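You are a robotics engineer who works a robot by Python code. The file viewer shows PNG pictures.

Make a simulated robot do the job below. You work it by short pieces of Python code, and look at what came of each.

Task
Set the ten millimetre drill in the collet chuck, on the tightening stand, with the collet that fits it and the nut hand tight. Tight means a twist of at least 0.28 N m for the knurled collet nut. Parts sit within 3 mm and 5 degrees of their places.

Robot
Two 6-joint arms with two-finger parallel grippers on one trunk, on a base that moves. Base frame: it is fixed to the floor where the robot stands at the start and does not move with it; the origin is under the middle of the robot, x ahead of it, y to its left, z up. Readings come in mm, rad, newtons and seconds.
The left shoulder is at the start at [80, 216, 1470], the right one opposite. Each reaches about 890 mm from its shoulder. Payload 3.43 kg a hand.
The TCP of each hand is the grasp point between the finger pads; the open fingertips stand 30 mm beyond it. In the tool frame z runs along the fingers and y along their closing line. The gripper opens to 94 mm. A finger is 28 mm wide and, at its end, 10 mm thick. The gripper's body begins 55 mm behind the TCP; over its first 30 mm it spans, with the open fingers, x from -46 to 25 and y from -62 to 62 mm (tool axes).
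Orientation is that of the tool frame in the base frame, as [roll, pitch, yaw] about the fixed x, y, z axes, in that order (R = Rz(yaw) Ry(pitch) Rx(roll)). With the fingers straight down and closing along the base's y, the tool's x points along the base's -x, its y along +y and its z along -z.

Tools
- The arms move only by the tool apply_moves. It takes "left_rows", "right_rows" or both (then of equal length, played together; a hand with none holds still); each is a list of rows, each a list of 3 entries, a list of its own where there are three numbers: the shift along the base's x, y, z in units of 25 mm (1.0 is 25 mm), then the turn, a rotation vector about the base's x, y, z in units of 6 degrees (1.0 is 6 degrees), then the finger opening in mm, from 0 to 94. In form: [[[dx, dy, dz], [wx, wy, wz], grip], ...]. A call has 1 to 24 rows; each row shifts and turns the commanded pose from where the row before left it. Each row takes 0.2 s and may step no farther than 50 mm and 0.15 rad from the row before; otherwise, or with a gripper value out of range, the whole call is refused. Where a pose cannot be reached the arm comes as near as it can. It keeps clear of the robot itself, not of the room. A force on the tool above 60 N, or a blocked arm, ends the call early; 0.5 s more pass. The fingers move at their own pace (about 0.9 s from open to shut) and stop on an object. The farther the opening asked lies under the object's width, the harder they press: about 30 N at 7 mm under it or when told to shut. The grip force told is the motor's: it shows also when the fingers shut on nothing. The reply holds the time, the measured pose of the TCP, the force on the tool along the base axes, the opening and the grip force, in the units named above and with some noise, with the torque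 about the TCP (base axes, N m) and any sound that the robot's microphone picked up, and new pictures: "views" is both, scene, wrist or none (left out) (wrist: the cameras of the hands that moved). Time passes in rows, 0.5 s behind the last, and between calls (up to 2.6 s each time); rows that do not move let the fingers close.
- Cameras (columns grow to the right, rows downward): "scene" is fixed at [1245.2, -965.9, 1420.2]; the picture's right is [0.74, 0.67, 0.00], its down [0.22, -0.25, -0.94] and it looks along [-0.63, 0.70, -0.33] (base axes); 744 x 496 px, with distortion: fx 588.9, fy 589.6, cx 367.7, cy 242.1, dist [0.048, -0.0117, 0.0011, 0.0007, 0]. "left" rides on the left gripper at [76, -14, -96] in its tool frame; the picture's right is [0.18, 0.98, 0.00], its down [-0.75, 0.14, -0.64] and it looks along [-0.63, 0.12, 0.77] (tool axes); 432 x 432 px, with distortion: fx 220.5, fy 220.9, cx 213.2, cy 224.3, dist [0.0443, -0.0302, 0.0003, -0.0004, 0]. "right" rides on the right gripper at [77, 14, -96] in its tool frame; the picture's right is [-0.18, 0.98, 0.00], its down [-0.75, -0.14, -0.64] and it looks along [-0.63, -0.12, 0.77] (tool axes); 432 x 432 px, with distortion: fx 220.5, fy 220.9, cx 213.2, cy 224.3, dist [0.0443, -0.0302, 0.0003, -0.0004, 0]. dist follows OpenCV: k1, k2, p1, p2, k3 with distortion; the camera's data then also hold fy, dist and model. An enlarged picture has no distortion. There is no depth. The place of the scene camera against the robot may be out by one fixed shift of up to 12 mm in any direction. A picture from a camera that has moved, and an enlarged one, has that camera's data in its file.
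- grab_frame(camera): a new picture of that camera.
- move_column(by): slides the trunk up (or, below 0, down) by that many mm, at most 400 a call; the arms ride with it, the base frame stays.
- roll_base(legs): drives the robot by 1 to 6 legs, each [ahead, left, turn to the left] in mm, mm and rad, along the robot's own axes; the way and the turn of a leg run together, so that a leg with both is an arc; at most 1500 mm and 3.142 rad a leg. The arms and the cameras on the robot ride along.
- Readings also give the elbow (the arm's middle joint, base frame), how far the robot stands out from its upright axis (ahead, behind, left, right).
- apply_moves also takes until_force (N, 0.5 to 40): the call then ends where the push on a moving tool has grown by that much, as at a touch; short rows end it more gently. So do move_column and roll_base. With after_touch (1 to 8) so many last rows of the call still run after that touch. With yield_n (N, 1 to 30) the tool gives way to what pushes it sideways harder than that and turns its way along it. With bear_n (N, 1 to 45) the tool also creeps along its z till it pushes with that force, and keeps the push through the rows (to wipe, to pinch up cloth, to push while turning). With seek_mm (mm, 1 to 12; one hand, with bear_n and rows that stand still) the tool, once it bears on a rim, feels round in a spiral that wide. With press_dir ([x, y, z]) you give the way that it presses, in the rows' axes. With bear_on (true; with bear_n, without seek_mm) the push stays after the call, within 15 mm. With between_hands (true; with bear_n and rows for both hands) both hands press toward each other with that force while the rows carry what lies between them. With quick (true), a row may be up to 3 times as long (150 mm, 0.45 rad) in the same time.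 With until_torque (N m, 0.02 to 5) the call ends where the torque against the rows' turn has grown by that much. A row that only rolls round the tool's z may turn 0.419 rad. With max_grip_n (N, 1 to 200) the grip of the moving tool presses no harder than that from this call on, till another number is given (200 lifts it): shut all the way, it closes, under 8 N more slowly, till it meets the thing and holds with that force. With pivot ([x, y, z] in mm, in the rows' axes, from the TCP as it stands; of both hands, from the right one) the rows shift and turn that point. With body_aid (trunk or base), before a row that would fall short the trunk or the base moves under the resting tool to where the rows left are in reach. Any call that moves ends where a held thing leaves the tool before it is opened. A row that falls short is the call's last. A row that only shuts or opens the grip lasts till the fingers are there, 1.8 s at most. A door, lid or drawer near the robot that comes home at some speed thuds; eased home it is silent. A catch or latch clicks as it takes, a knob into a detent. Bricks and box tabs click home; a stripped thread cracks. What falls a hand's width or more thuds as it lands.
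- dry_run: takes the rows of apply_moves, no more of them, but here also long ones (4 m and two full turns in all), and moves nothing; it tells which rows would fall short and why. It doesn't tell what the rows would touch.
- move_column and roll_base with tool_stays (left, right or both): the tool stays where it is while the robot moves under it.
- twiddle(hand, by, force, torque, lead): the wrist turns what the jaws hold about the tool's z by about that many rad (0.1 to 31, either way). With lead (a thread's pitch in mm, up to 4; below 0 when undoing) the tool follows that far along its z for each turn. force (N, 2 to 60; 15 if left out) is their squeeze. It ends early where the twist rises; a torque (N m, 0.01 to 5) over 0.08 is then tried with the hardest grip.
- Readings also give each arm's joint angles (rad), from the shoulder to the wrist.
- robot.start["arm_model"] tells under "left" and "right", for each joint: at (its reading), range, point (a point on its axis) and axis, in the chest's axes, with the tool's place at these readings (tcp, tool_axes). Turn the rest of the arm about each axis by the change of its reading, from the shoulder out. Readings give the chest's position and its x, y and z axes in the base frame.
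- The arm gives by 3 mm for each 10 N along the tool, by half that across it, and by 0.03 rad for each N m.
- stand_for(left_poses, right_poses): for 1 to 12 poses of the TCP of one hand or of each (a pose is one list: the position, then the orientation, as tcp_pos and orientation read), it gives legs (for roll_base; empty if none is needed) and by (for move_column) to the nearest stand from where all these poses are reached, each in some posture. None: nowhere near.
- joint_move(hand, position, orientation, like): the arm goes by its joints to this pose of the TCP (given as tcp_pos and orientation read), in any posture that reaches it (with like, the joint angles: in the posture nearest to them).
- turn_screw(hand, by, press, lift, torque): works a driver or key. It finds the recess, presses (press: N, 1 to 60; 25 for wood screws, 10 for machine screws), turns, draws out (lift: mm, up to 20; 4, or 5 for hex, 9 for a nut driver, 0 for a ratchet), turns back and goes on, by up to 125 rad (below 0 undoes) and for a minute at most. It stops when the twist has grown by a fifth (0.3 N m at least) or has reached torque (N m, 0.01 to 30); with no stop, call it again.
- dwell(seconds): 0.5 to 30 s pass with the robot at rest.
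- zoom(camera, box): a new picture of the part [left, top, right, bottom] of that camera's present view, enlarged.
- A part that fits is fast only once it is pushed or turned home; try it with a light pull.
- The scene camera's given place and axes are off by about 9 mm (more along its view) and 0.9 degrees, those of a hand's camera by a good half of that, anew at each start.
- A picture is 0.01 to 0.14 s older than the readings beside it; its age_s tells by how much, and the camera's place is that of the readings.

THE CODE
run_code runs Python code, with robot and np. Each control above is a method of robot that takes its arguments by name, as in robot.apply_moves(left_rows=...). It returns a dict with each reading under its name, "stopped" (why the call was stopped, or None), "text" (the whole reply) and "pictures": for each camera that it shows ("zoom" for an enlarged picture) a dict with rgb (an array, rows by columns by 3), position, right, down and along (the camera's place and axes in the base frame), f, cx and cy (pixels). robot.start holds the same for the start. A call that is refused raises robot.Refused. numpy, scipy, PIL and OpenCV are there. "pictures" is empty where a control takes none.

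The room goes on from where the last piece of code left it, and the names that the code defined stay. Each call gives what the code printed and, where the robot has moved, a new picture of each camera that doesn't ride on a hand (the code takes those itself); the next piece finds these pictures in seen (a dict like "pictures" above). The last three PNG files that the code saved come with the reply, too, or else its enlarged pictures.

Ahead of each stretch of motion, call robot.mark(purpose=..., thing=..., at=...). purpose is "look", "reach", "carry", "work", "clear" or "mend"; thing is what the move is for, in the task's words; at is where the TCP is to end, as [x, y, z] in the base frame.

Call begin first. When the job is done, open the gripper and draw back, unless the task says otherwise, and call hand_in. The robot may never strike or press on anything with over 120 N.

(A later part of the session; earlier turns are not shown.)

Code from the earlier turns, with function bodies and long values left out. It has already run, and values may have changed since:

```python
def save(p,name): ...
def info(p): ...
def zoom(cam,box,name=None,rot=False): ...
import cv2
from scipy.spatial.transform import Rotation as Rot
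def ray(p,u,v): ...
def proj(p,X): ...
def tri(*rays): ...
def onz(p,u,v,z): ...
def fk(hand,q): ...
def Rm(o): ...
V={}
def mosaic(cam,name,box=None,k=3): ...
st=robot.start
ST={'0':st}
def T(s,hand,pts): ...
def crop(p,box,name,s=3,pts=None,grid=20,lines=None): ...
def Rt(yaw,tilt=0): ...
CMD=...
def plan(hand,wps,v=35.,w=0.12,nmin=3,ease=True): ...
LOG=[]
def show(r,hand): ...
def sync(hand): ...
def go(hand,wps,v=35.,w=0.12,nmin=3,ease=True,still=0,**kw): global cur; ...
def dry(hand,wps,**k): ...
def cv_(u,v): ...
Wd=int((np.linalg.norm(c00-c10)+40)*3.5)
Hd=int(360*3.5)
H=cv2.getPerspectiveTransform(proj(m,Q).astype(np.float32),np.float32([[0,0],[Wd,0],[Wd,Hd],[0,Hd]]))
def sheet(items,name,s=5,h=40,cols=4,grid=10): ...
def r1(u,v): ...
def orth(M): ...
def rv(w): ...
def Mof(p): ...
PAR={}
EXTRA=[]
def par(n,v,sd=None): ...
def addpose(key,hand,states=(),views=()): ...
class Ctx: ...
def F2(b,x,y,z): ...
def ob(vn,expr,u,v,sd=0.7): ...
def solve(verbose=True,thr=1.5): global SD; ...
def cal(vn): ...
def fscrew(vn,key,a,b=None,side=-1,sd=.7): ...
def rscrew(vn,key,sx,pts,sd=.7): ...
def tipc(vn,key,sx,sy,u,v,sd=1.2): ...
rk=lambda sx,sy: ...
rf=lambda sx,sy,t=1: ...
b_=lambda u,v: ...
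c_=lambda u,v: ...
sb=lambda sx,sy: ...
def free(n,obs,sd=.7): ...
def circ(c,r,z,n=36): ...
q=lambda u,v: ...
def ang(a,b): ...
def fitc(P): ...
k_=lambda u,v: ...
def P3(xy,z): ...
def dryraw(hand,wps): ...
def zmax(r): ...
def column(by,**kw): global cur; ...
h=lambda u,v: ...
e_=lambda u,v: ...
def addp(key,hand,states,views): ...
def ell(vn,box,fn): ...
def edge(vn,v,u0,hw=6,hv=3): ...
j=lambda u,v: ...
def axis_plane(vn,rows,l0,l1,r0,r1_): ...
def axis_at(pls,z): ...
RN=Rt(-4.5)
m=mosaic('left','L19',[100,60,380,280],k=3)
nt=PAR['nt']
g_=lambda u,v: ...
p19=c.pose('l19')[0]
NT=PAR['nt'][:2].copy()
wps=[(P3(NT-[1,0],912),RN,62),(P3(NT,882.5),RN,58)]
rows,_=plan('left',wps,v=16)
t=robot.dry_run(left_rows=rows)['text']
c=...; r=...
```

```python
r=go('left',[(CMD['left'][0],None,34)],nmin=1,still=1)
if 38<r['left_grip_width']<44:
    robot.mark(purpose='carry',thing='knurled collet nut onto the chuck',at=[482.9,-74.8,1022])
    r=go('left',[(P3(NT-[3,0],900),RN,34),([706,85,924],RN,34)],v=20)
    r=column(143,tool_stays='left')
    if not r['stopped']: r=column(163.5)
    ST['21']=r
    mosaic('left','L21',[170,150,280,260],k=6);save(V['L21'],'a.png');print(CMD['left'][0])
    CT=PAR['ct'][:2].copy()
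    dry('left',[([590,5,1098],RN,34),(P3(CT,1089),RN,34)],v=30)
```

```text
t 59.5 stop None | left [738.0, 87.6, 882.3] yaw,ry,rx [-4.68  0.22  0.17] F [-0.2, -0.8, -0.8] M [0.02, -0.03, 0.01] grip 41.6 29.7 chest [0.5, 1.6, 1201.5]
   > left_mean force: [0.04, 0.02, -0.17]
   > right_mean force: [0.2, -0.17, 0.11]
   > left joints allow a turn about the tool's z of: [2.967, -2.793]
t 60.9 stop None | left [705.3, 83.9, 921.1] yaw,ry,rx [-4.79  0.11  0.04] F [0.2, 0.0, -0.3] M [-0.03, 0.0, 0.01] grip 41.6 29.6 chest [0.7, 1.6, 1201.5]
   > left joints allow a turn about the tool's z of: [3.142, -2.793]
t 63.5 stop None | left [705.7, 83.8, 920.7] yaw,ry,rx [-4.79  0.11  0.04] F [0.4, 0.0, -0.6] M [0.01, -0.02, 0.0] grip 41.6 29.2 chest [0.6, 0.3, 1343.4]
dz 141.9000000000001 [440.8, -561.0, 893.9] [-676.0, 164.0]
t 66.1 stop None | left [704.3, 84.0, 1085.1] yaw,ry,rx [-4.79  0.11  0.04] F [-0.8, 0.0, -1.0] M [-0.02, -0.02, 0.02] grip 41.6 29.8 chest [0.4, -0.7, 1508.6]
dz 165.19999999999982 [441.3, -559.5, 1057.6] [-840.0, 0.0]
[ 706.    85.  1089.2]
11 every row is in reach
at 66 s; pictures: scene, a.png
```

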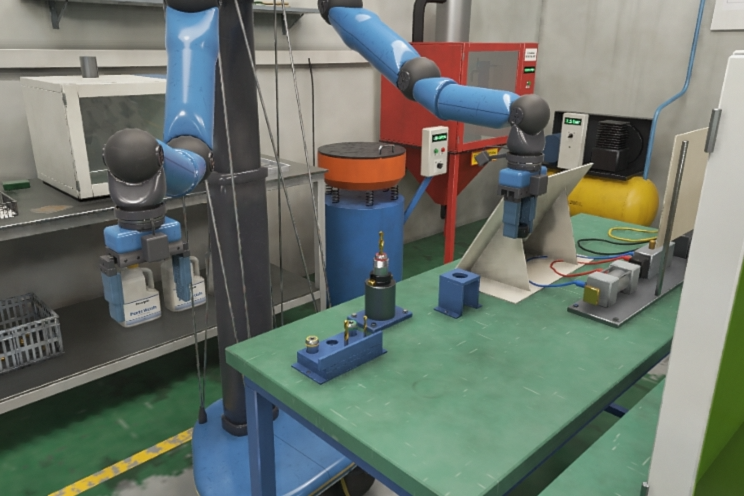

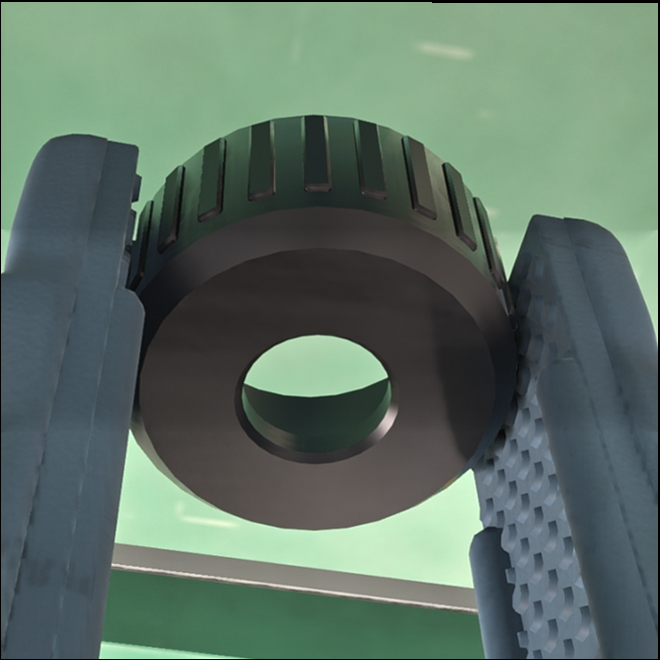

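```python
wps=[([600,10,1104],RN,34),(P3(CT+[30,22],1102),RN,34),(P3(CT+[0.2,0.5],1091),RN,34)]
rows,_=plan('left',wps,v=28);t=robot.dry_run(left_rows=rows)['text'];print(t)
if 'every row' in t:
    r=go('left',wps,v=28)
    ST['22']=r
    mosaic('left','L22',[160,65,290,255],k=6);mosaic('scene','S22',[335,175,417,300],k=9)
    addp('l22','left',[r],['L22']);c=Ctx(PAR)
    crop(V['L22'],[0,0,780,1140],'a.png',1.2,grid=50,pts=np.r_[c.pr('L22',circ(CT,10,999)),c.pr('L22',[eval(sb(i,j)) for i in (-1,1) for j in (-1,1)]),c.pr('L22',c.T('l22',circ([0,0],8.3,10.3)))])
    crop(V['S22'],[0,0,738,1125],'b.png',1.2,grid=50,pts=np.r_[c.pr('S22',c.T('l22',[[-24.2,y,-64.2] for y in (-39.46,-21.67,39.46)])),c.pr('S22',c.T('l22',circ([0,0],20.5,32.8)))]);print(c.pose('l22'))
```

```text
every row is in reach
t 69.0 stop None | left [480.6, -75.3, 1088.8] yaw,ry,rx [-4.79  0.06 -0.03] F [0.1, 0.5, -0.5] M [-0.02, 0.03, 0.0] grip 41.6 29.5 chest [0.1, -0.7, 1508.7]
   > left joints allow a turn about the tool's z of: [3.491, -2.443]
(array([ 480.535,  -74.913, 1088.067]), array([[-0.997,  0.083, -0.001],
       [ 0.083,  0.997,  0.   ],
       [ 0.001,  0.   , -1.   ]]))
at 69 s; pictures: scene, a.png, b.png
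```

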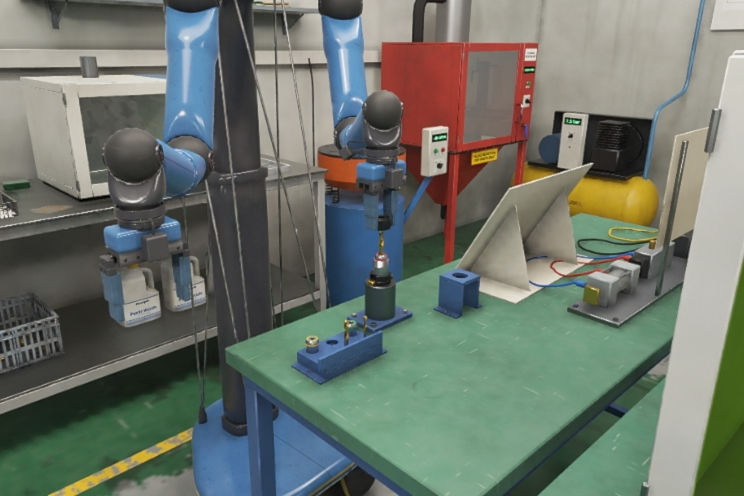

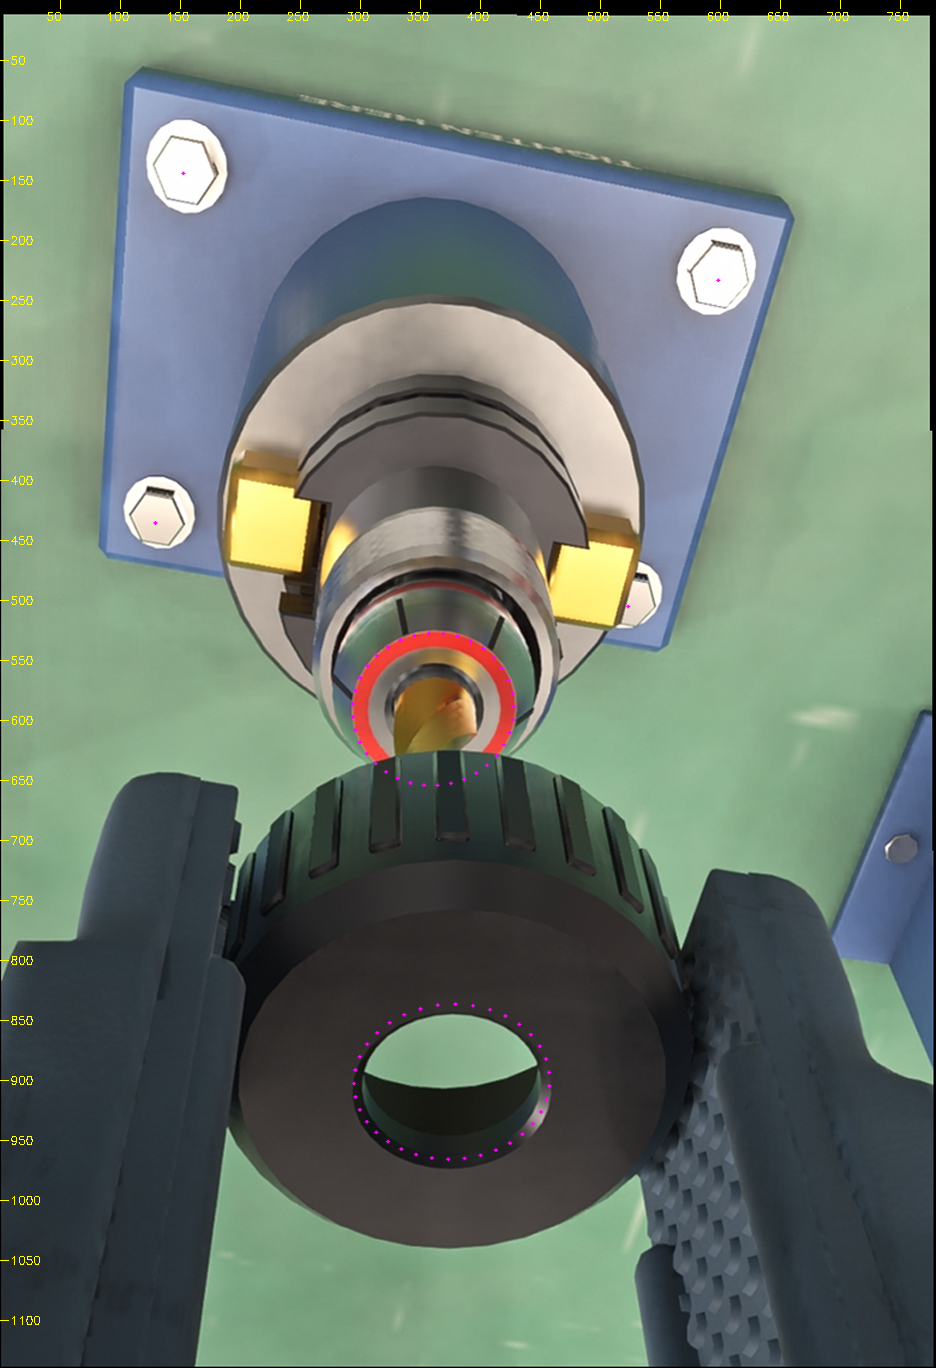

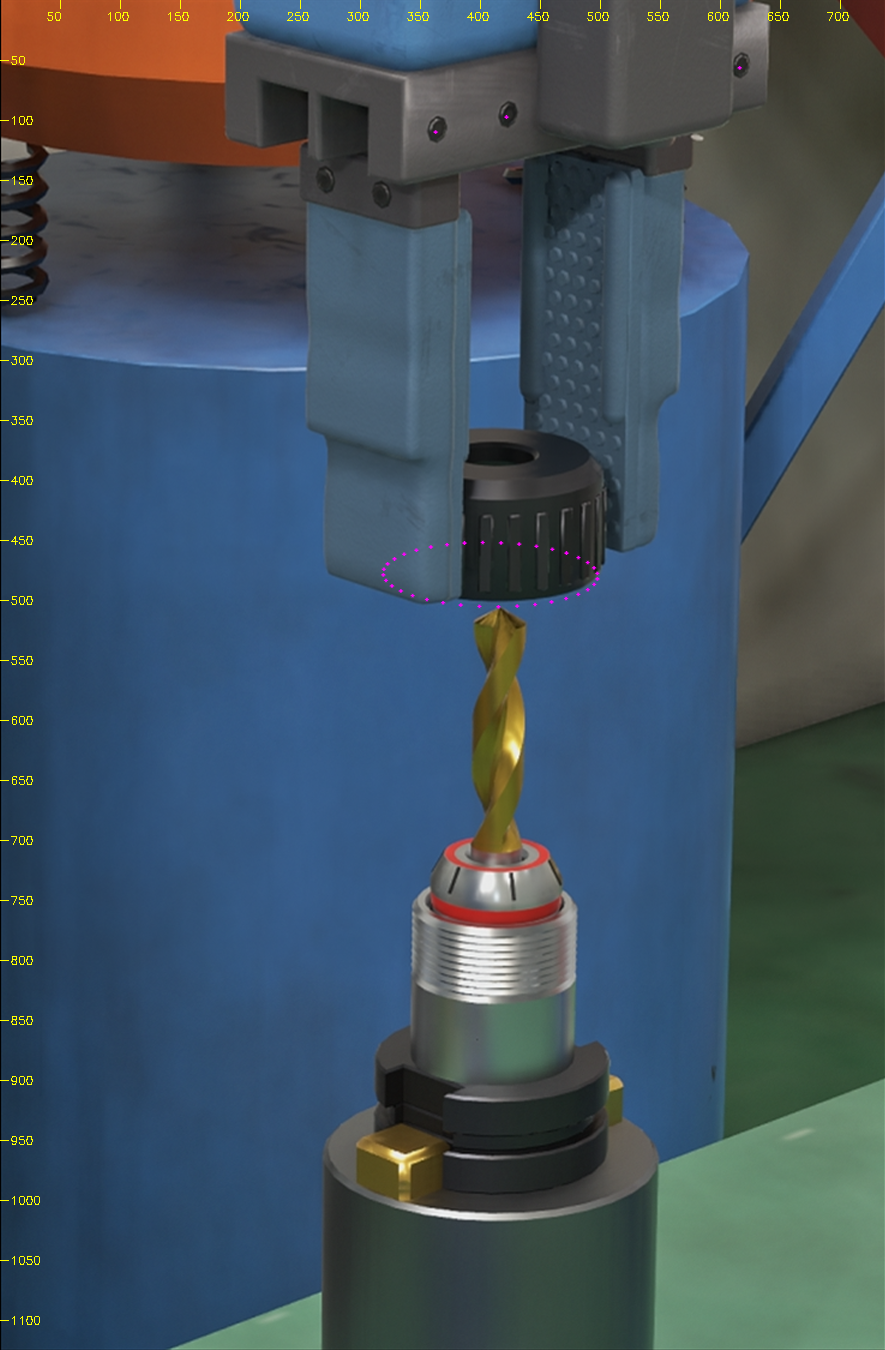

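```python
j=lambda u,v:(u/1.2,v/1.2)
ob('L22',sb(-1,-1),*j(185,171),1.2);ob('L22',sb(-1,1),*j(719.5,276.5),1.2);ob('L22',sb(1,-1),*j(157,521.5),1.2)
rscrew('S22','l22',-1,[j(436.5,129),j(507,114),None,j(740.5,65)],1.2);fscrew('S22','l22',j(325,180),j(381,195),sd=1.2)
_,pts=ell('L22',[285,515,440,650],lambda r,g,b:(r-g>100)&(r-b>100))
cc=np.array([361,590]);pts=pts[(np.linalg.norm((pts-cc)/[68,64],axis=1)>0.95)&(pts[:,1]<625)];e1=cv2.fitEllipse(pts);print(e1)
ob('L22','c.ct',*e1[0],1.)
solve(['sb','ct','nl22']);c=Ctx(PAR);p22,R22=c.pose('l22')
X,err=tri(ray(cal('L22'),*j(452,1089)),ray(cal('S22'),*j(495.5,453.5)));print(p22,X,err,R22.T@(X-p22))
CT=PAR['ct'][:2].copy()
CMD['left'][0]=np.array([p22[0],p22[1],1089.5])
tg=CT-(X-p22)[:2]*0.6;print(tg)
RN=Rt(-4.5)
r=go('left',[(P3(tg,1078),None,34),(P3(tg,1026),None,34)],v=5,until_force=5)
ST['23']=r
mosaic('left','L23',[160,120,290,290],k=6);mosaic('scene','S23',[335,200,417,300],k=9)
addp('l23','left',[r],['L23']);c=Ctx(PAR);print(c.pose('l23'))
crop(V['L23'],[0,0,780,1020],'a.png',1.2,grid=50,pts=np.r_[c.pr('L23',[eval(sb(i,j)) for i in (-1,1) for j in (-1,1)])])
crop(V['S23'],[0,0,738,900],'b.png',1.2,grid=50,pts=np.r_[c.pr('S23',c.T('l23',[[-24.2,y,-64.2] for y in (-39.46,-21.67,39.46)]))]);
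```

```text
((361.39251708984375, 589.9198608398438), (127.41584777832031, 134.6338653564453), 80.23938751220703)
cost 35.5 n 440 181
  res R8 F2(c.sb,1*c.sbd[0],-1*c.sbd[1],c.tz[0]+c.sbd[2]) [1.3 3. ]

sb [482.607 -74.507  -0.07 ] +- [0.399 0.332 0.002]
ct [482.919 -74.925 998.978] +- [0.356 0.324 0.773]
nl22 [ 0.239 -0.05   0.626 -0.001  0.    -0.   ] +- [0.334 0.336 0.421 0.001 0.001 0.001]
[ 480.774  -74.963 1088.693] [ 481.001  -74.76  1079.031] [0.2, 0.2] [-0.22   0.225  9.662]
[482.783 -75.047]
t 72.6 stop None | left [484.4, -76.4, 1024.3] yaw,ry,rx [-4.85  0.17 -0.02] F [-0.5, 0.6, -0.9] M [0.02, 0.0, -0.02] grip 41.6 29.3 chest [0.1, -0.8, 1508.6]
   > left joints allow a turn about the tool's z of: [3.491, -2.443]
(array([ 484.49 ,  -75.906, 1024.322]), array([[-0.996,  0.084, -0.002],
       [ 0.084,  0.997,  0.   ],
       [ 0.002,  0.   , -1.   ]]))
at 73 s; pictures: scene, a.png, b.png
```

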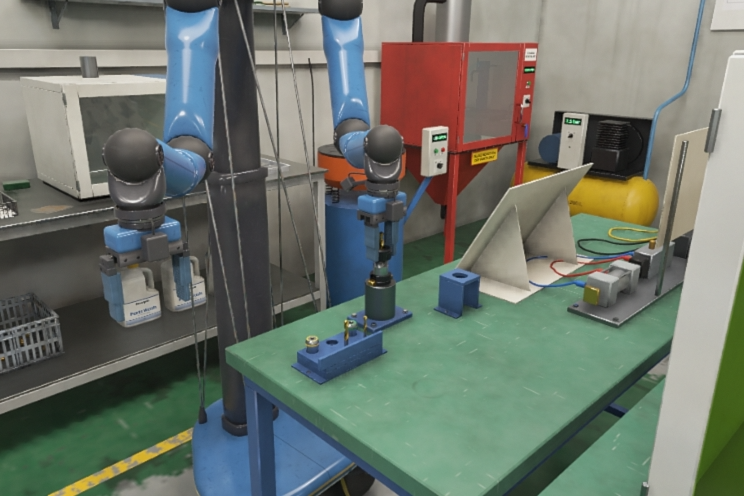

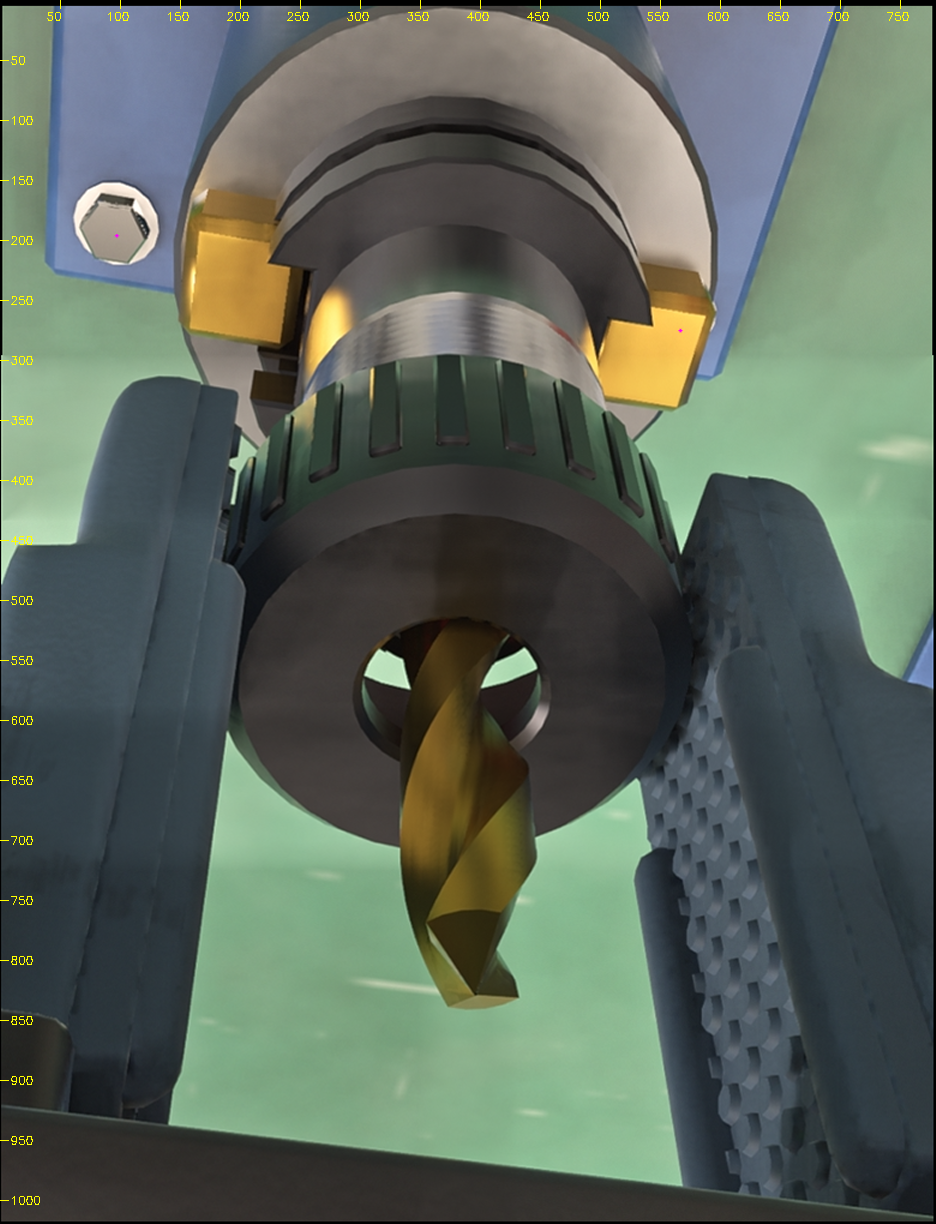

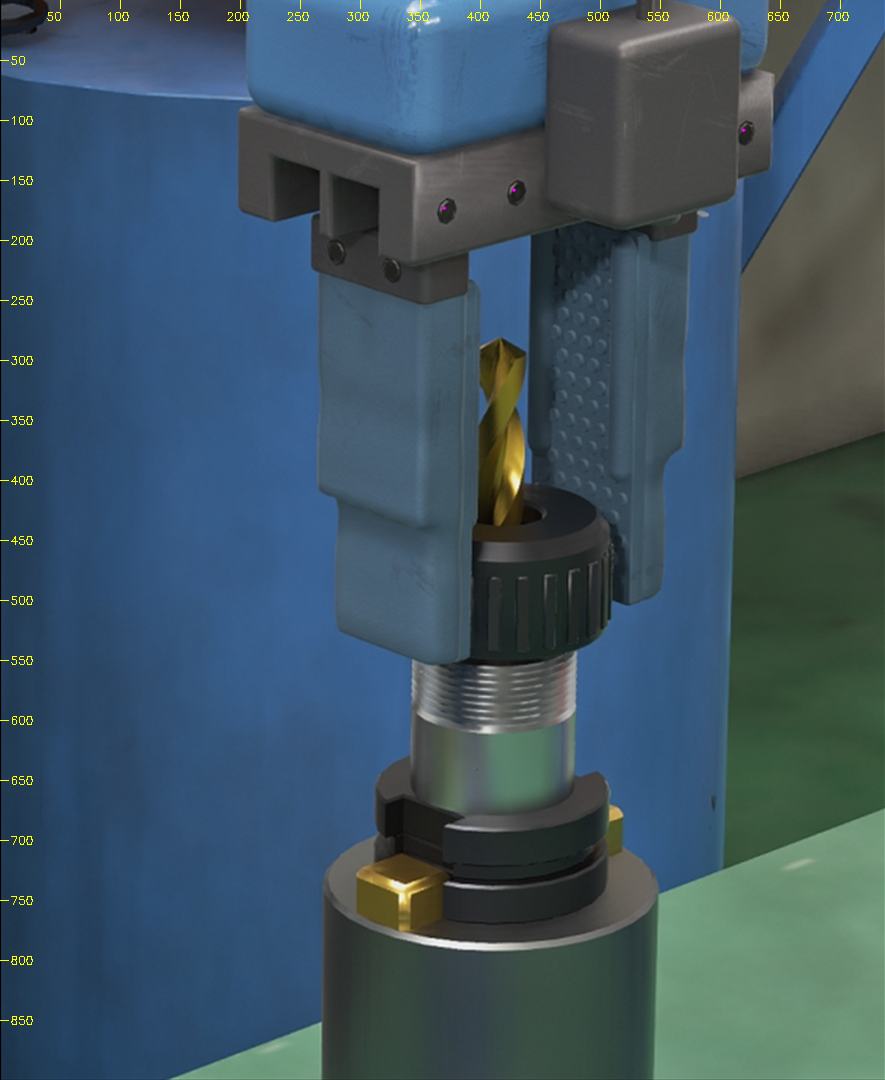

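```python
ob('L23',sb(1,-1),*j(112,233),1.2)
rscrew('S23','l23',-1,[j(446.5,211),j(516,193),None,j(746,132.5)],1.2);fscrew('S23','l23',j(336.5,252),j(392,270.5),sd=1.2)
free('dtip',[('L23',*j(478,996)),('S23',*j(501,337.5))],1.2)
EXTRA.append(('dtip',lambda c:(c.dtip[:2]-c.ct[:2])/0.5))
solve(['sb','ct','nl23','dtip']);c=Ctx(PAR);p23=c.pose('l23')[0];print(p23)
d=(PAR['ct'][:2]-[0.15,0.1]-p23[:2])*0.85;print(d)
p=CMD['left'][0]
r=go('left',[(p+[d[0],d[1],-0.7],None,34),(p+[d[0],d[1],-14],None,34)],v=1.6,ease=False,until_force=5)
ST['24']=r
mosaic('left','L24',[160,120,290,290],k=6);mosaic('scene','S24',[335,200,417,300],k=9)
addp('l24','left',[r],['L24']);c=Ctx(PAR);print(c.pose('l24'))
crop(V['L24'],[0,0,780,1020],'a.png',1.2,grid=50,pts=np.r_[c.pr('L24',[eval(sb(i,j)) for i in (-1,1) for j in (-1,1)])])
crop(V['S24'],[0,0,738,900],'b.png',1.2,grid=50,pts=np.r_[c.pr('S24',c.T('l24',[[-24.2,y,-64.2] for y in (-39.46,-21.67,39.46)]))]);
```

```text
cost 36.9 n 464 190
  res R8 F2(c.sb,1*c.sbd[0],-1*c.sbd[1],c.tz[0]+c.sbd[2]) [1.2 3. ]
  x dtip 0.63;
sb [482.557 -74.55   -0.07 ] +- [0.385 0.32  0.002]
ct [482.915 -74.957 999.009] +- [0.34  0.311 0.765]
nl23 [ 0.286  0.467 -0.408  0.    -0.     0.   ] +- [0.332 0.337 0.405 0.001 0.001 0.001]
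dtip [ 483.309  -74.75  1049.244] +- [0.389 0.35  0.766]
[ 484.776  -75.439 1023.914]
[-1.71   0.324]
t 74.5 stop stopped in row 7 (left hand): the force on the tool changed by as much as was asked; the commanded pose now lies on the row's line, as far along as the tool got | left [482.9, -74.7, 1019.3] yaw,ry,rx [-4.85  0.16  0.11] F [-0.8, -0.5, -2.2] M [-0.01, 0.04, -0.01] grip 41.6 30.3 chest [-0.0, -0.7, 1508.6]
   > left joints allow a turn about the tool's z of: [3.491, -2.443]
   > stopped in row 7 (left hand): the force on the tool changed by as much as was asked; the commanded pose now lies on the row's line, as far along as the tool got
(array([ 483.144,  -74.453, 1018.97 ]), array([[-0.996,  0.084, -0.002],
       [ 0.084,  0.996,  0.001],
       [ 0.002,  0.001, -1.   ]]))
at 74 s; pictures: scene, a.png, b.png
```

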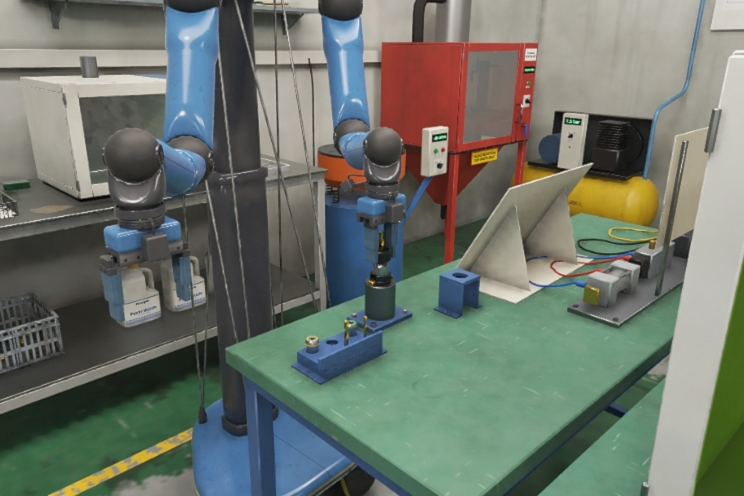

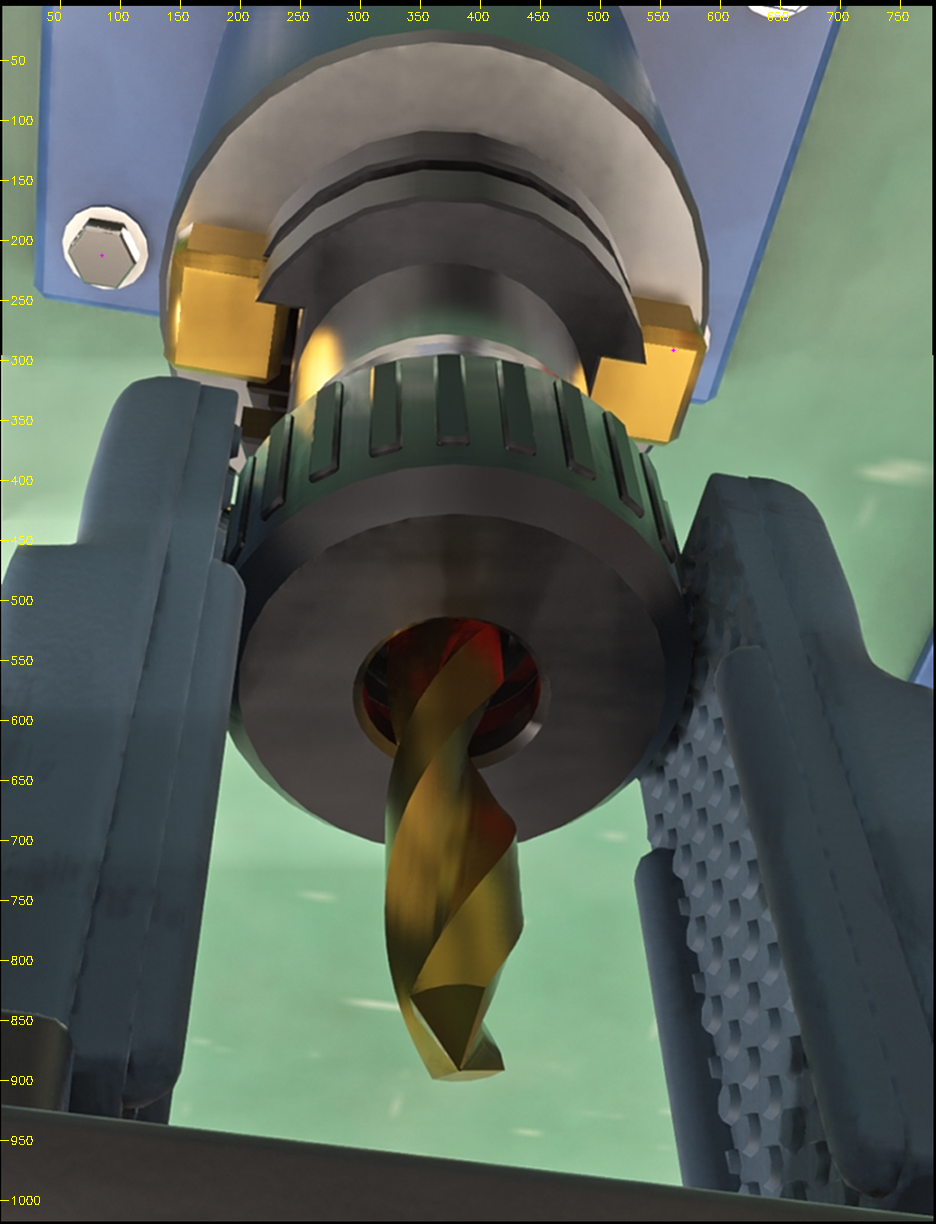

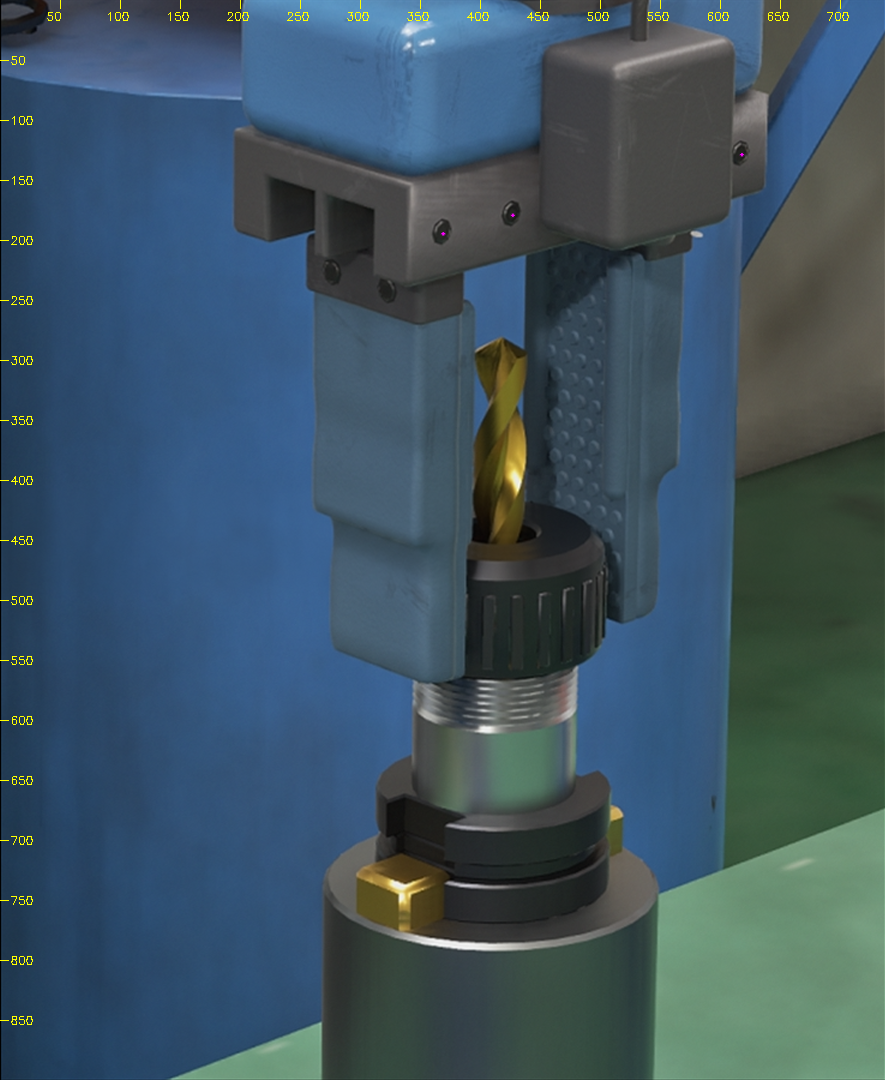

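```python
robot.mark(purpose='work',thing='knurled collet nut, screwed on hand tight',at=[482.9,-74.9,1013])
rows=[[[0,0,0],[0,0,-a/np.radians(6)],34] for a in [0.05,0.12,0.2]+[0.26]*8+[0.15]]
try:
    r=robot.apply_moves(left_rows=rows,bear_n=4,until_torque=0.3)
except robot.Refused as e:
    print('refused',e);r=None
if r:
    cur=r;LOG.append(r);show(r,'left');sync('left');ST['25']=r
    mosaic('left','L25',[160,120,290,290],k=6);mosaic('scene','S25',[335,200,417,300],k=9)
    save(V['L25'],'a.png');save(V['S25'],'b.png')
```

```text
t 77.2 stop None | left [482.9, -74.5, 1017.2] yaw,ry,rx [-153.99   -0.27   -0.03] F [2.2, 0.5, 4.1] M [0.05, 0.06, 0.03] grip 41.6 29.6 chest [0.1, -0.5, 1508.7]
   > left joints allow a turn about the tool's z of: [0.873, -5.061]
at 77 s; pictures: scene, a.png, b.png
```

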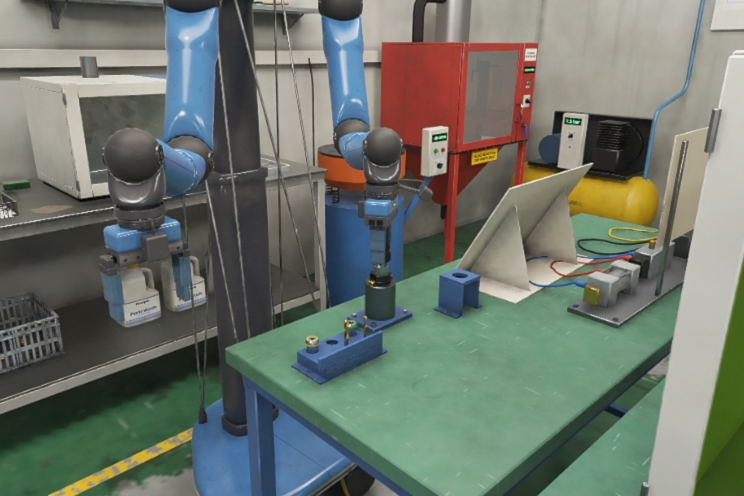

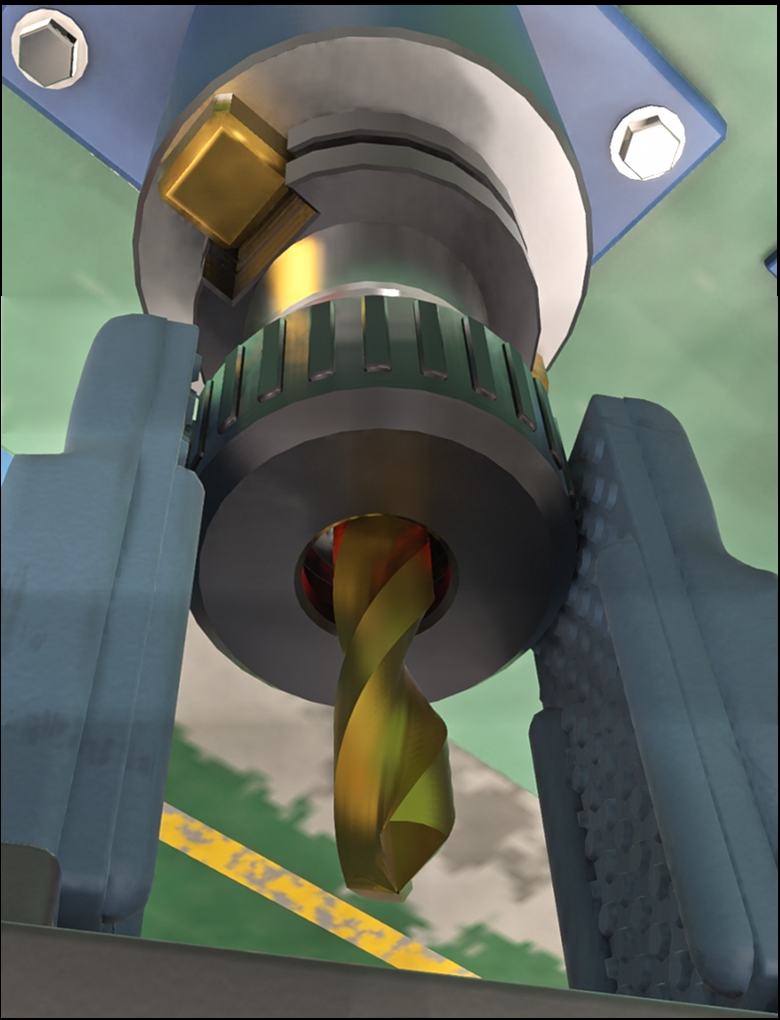

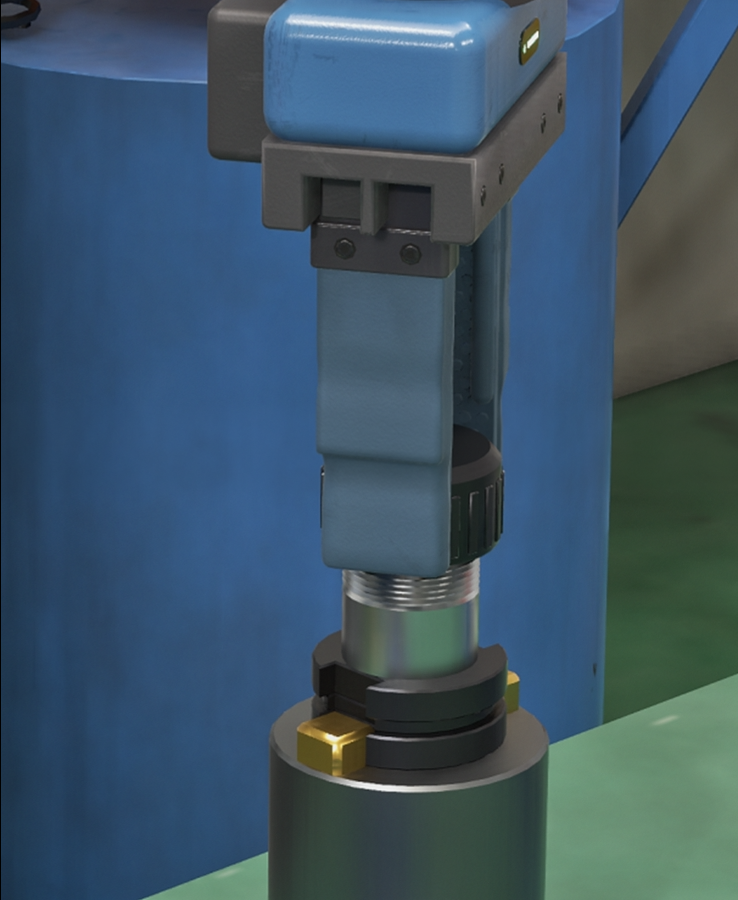

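```python
r=robot.twiddle(hand='left',by=31,force=20,torque=0.42,lead=1.5)
cur=r;LOG.append(r);show(r,'left');sync('left');ST['26']=r
print({k:v for k,v in r.items() if k not in st})
mosaic('left','L26',[160,120,290,290],k=6);mosaic('scene','S26',[335,200,417,300],k=9)
save(V['L26'],'a.png');save(V['S26'],'b.png')
```

```text
t 141.8 stop the twist at the wrist rose to the torque asked for | left [482.2, -76.8, 1012.6] yaw,ry,rx [-41.69   0.07   0.01] F [-0.1, 0.4, -0.3] M [-0.03, 0.02, -0.01] grip 63.3 0.0 chest [0.1, -0.8, 1508.6]
   > left_mean force: [-0.14, 0.08, 0.51]
   > right_mean force: [0.1, 0.15, -0.01]
   > fingers rolled: 23.143
   > strokes: 10
   > stopped: the twist at the wrist rose to the torque asked for
{'left_mean force': [-0.14, 0.08, 0.51], 'right_mean force': [0.1, 0.15, -0.01], 'fingers rolled': 23.143, 'strokes': 10}
at 142 s; pictures: scene, a.png, b.png
```

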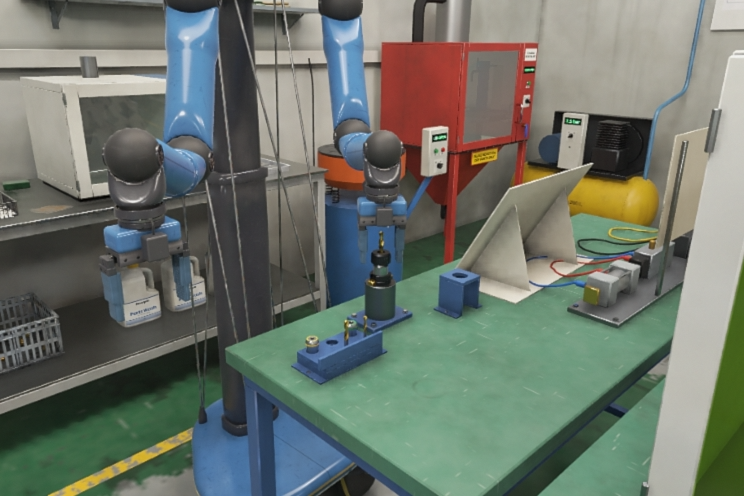

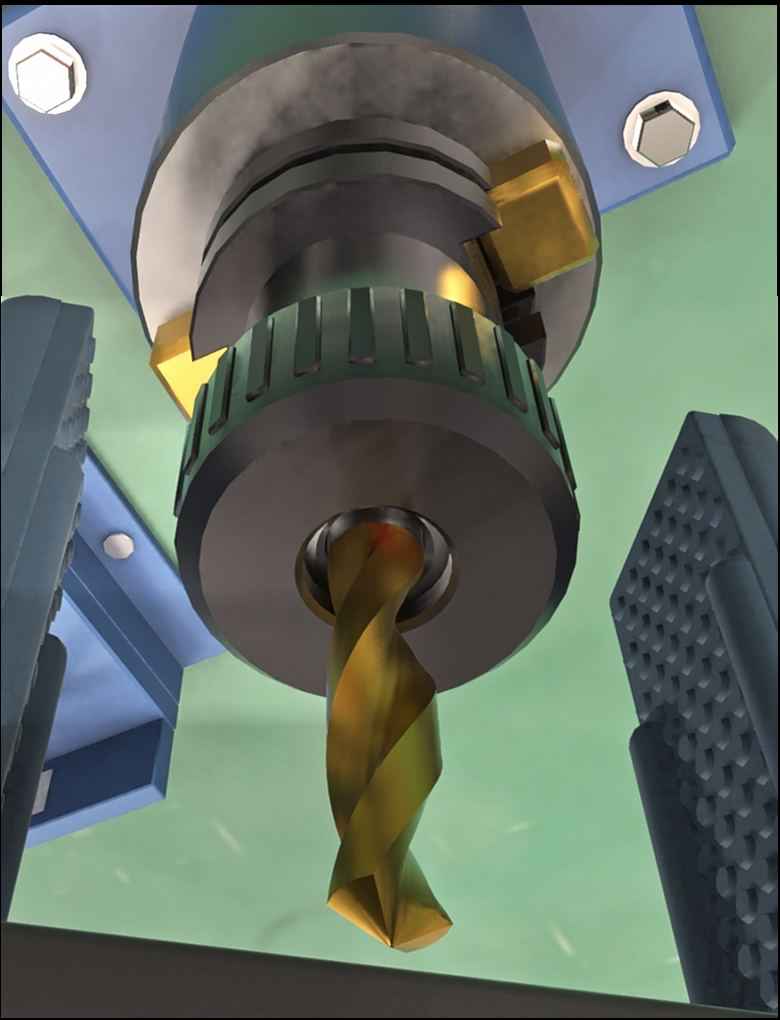

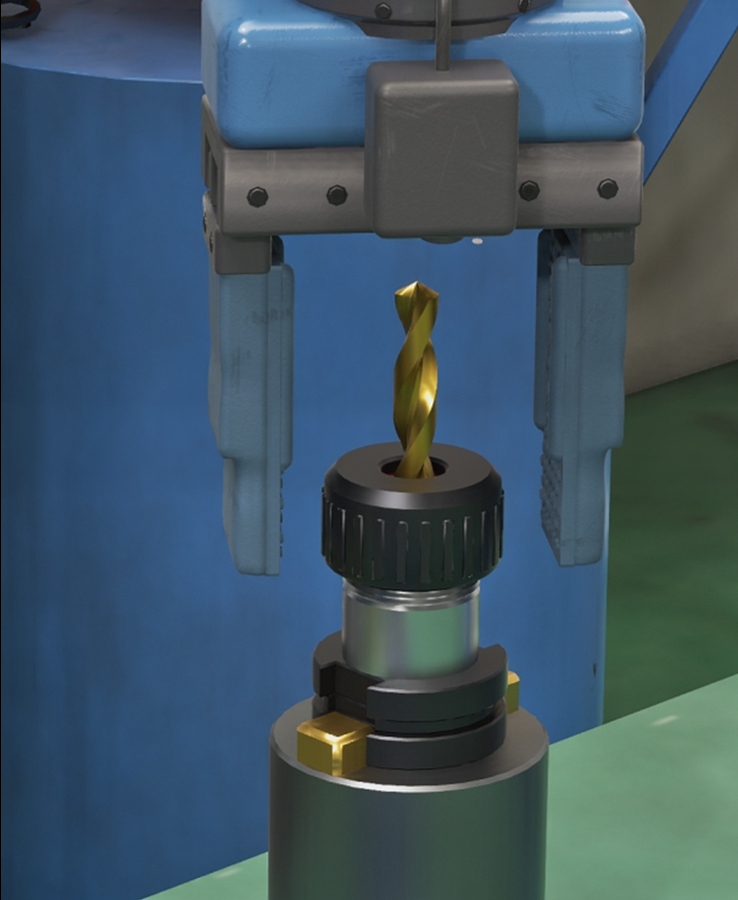

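```python
addp('l26','left',[ST['26']],['L26'])
rscrew('S26','l26',-1,[(257.5,196),(336.5,194),(528.5,190),(607,188)],1.2)
ob('L26',sb(-1,-1),45,75,2);ob('L26',sb(1,1),665,138,2)
solve(['sb','ct','nl26'])
A_,B_=cal('L26'),cal('S26')
print('nut top',tri(ray(A_,377.5,569),ray(B_,413.5,466.5)))
print('drill tip',tri(ray(A_,392,946),ray(B_,417,281)))
c=Ctx(PAR);CT=PAR['ct'][:2]
crop(V['S26'],[260,260,560,800],'a.png',2.2,grid=50,pts=np.r_[c.pr('S26',circ(CT,18,1002.7)),c.pr('S26',circ(CT,20,980.2)),c.pr('S26',circ(PAR['sb'],23,937.3))]);
```

```text
cost 39.3 n 488 202
  res R8 F2(c.sb,1*c.sbd[0],-1*c.sbd[1],c.tz[0]+c.sbd[2]) [1.2 2.8]
  x dtip 0.63;
sb [482.493 -74.603  -0.071] +- [0.364 0.308 0.002]
ct [482.84  -75.005 999.007] +- [0.329 0.301 0.757]
nl26 [ 0.849  0.626  0.517 -0.     0.     0.   ] +- [0.343 0.357 0.402 0.001 0.001 0.001]
nut top (array([ 482.742,  -74.775, 1003.8  ]), [0.1, 0.1])
drill tip (array([ 483.524,  -75.402, 1049.319]), [0.0, 0.0])
at 142 s; pictures: a.png
```

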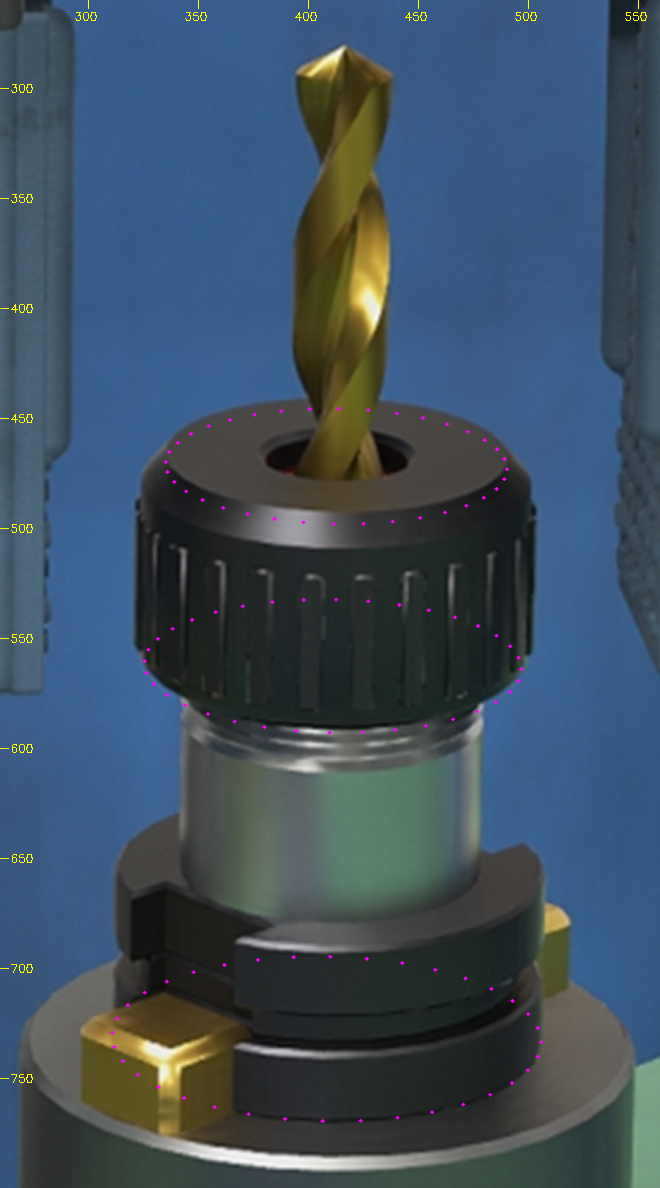

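```python
card=cv2.warpPerspective(V['L1z']['rgb'],H,(Wd,Hd),flags=cv2.INTER_CUBIC)
crop({'rgb':card},[585,745,915,1205],'a.png',3,grid=50);
```

```text
at 142 s; pictures: a.png
```

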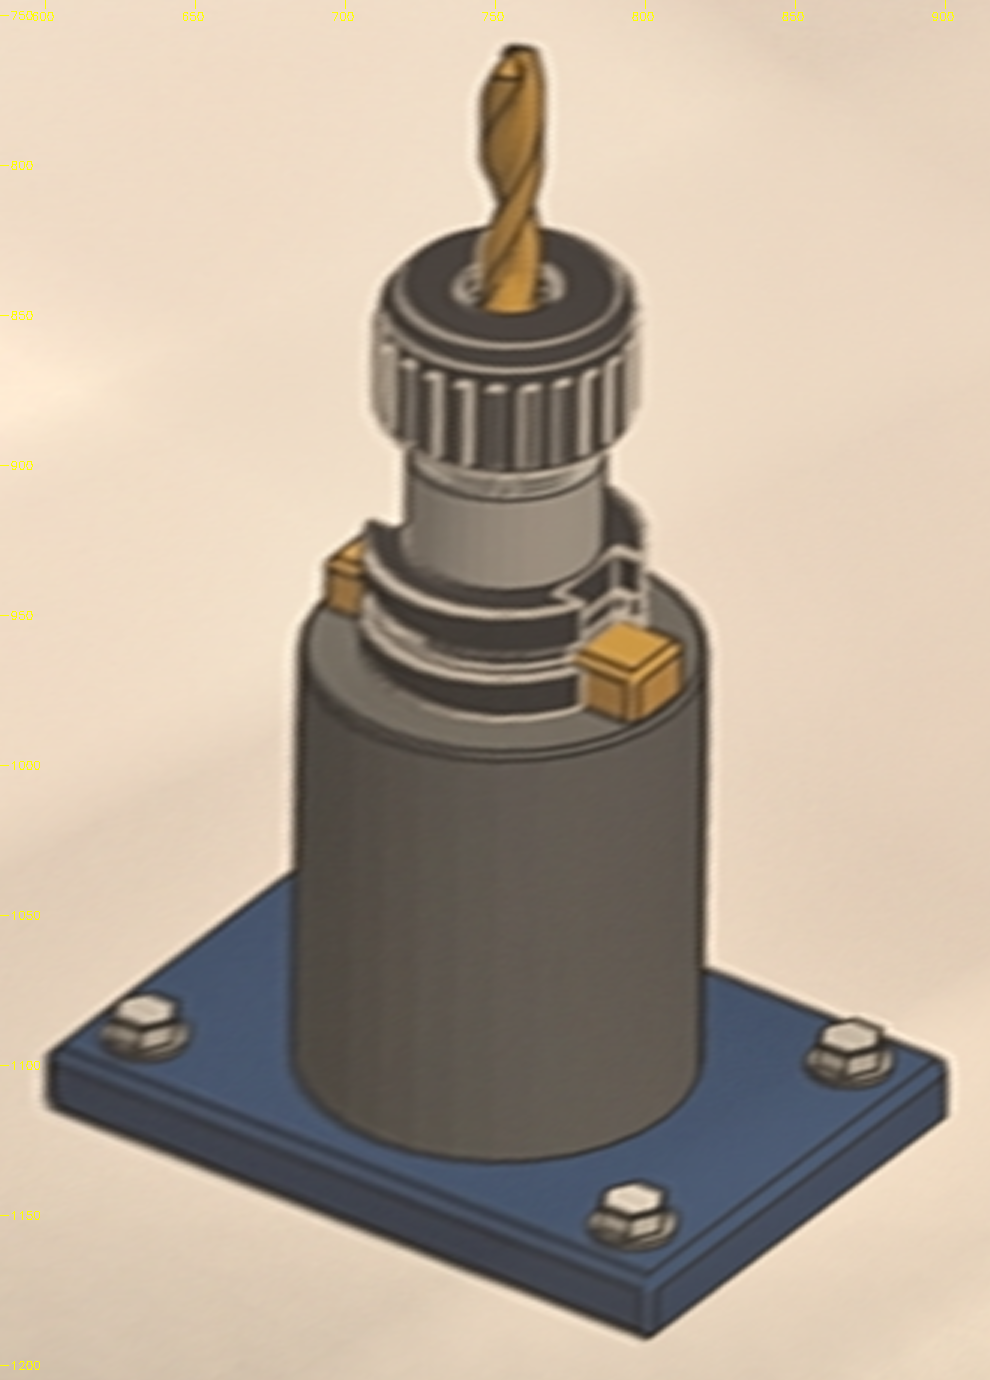

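```python
p=CMD['left'][0].copy();CMD['left'][2]=63.
wps=[(P3(p[:2]+[1,0],1078),None,84),(P3(p[:2]+[16,-2],1094),None,90),([590,30,1112],None,94)]
rows,_=plan('left',wps,v=26);t=robot.dry_run(left_rows=rows)['text'];print(t)
if 'every row' in t:
    robot.mark(purpose='clear',thing='knurled collet nut',at=[590,30,1112])
    r=go('left',wps,v=26)
    m=mosaic('scene','SF',[275,200,555,395],k=5);save(m,'a.png')
```

```text
every row is in reach
t 144.5 stop None | left [590.5, 31.2, 1114.9] yaw,ry,rx [-41.57  -0.02  -0.06] F [0.2, -0.2, -0.8] M [-0.01, -0.04, 0.05] grip 93.6 0.1 chest [0.6, 0.6, 1508.6]
   > left joints allow a turn about the tool's z of: [2.618, -3.316]
at 144 s; pictures: scene, a.png
```

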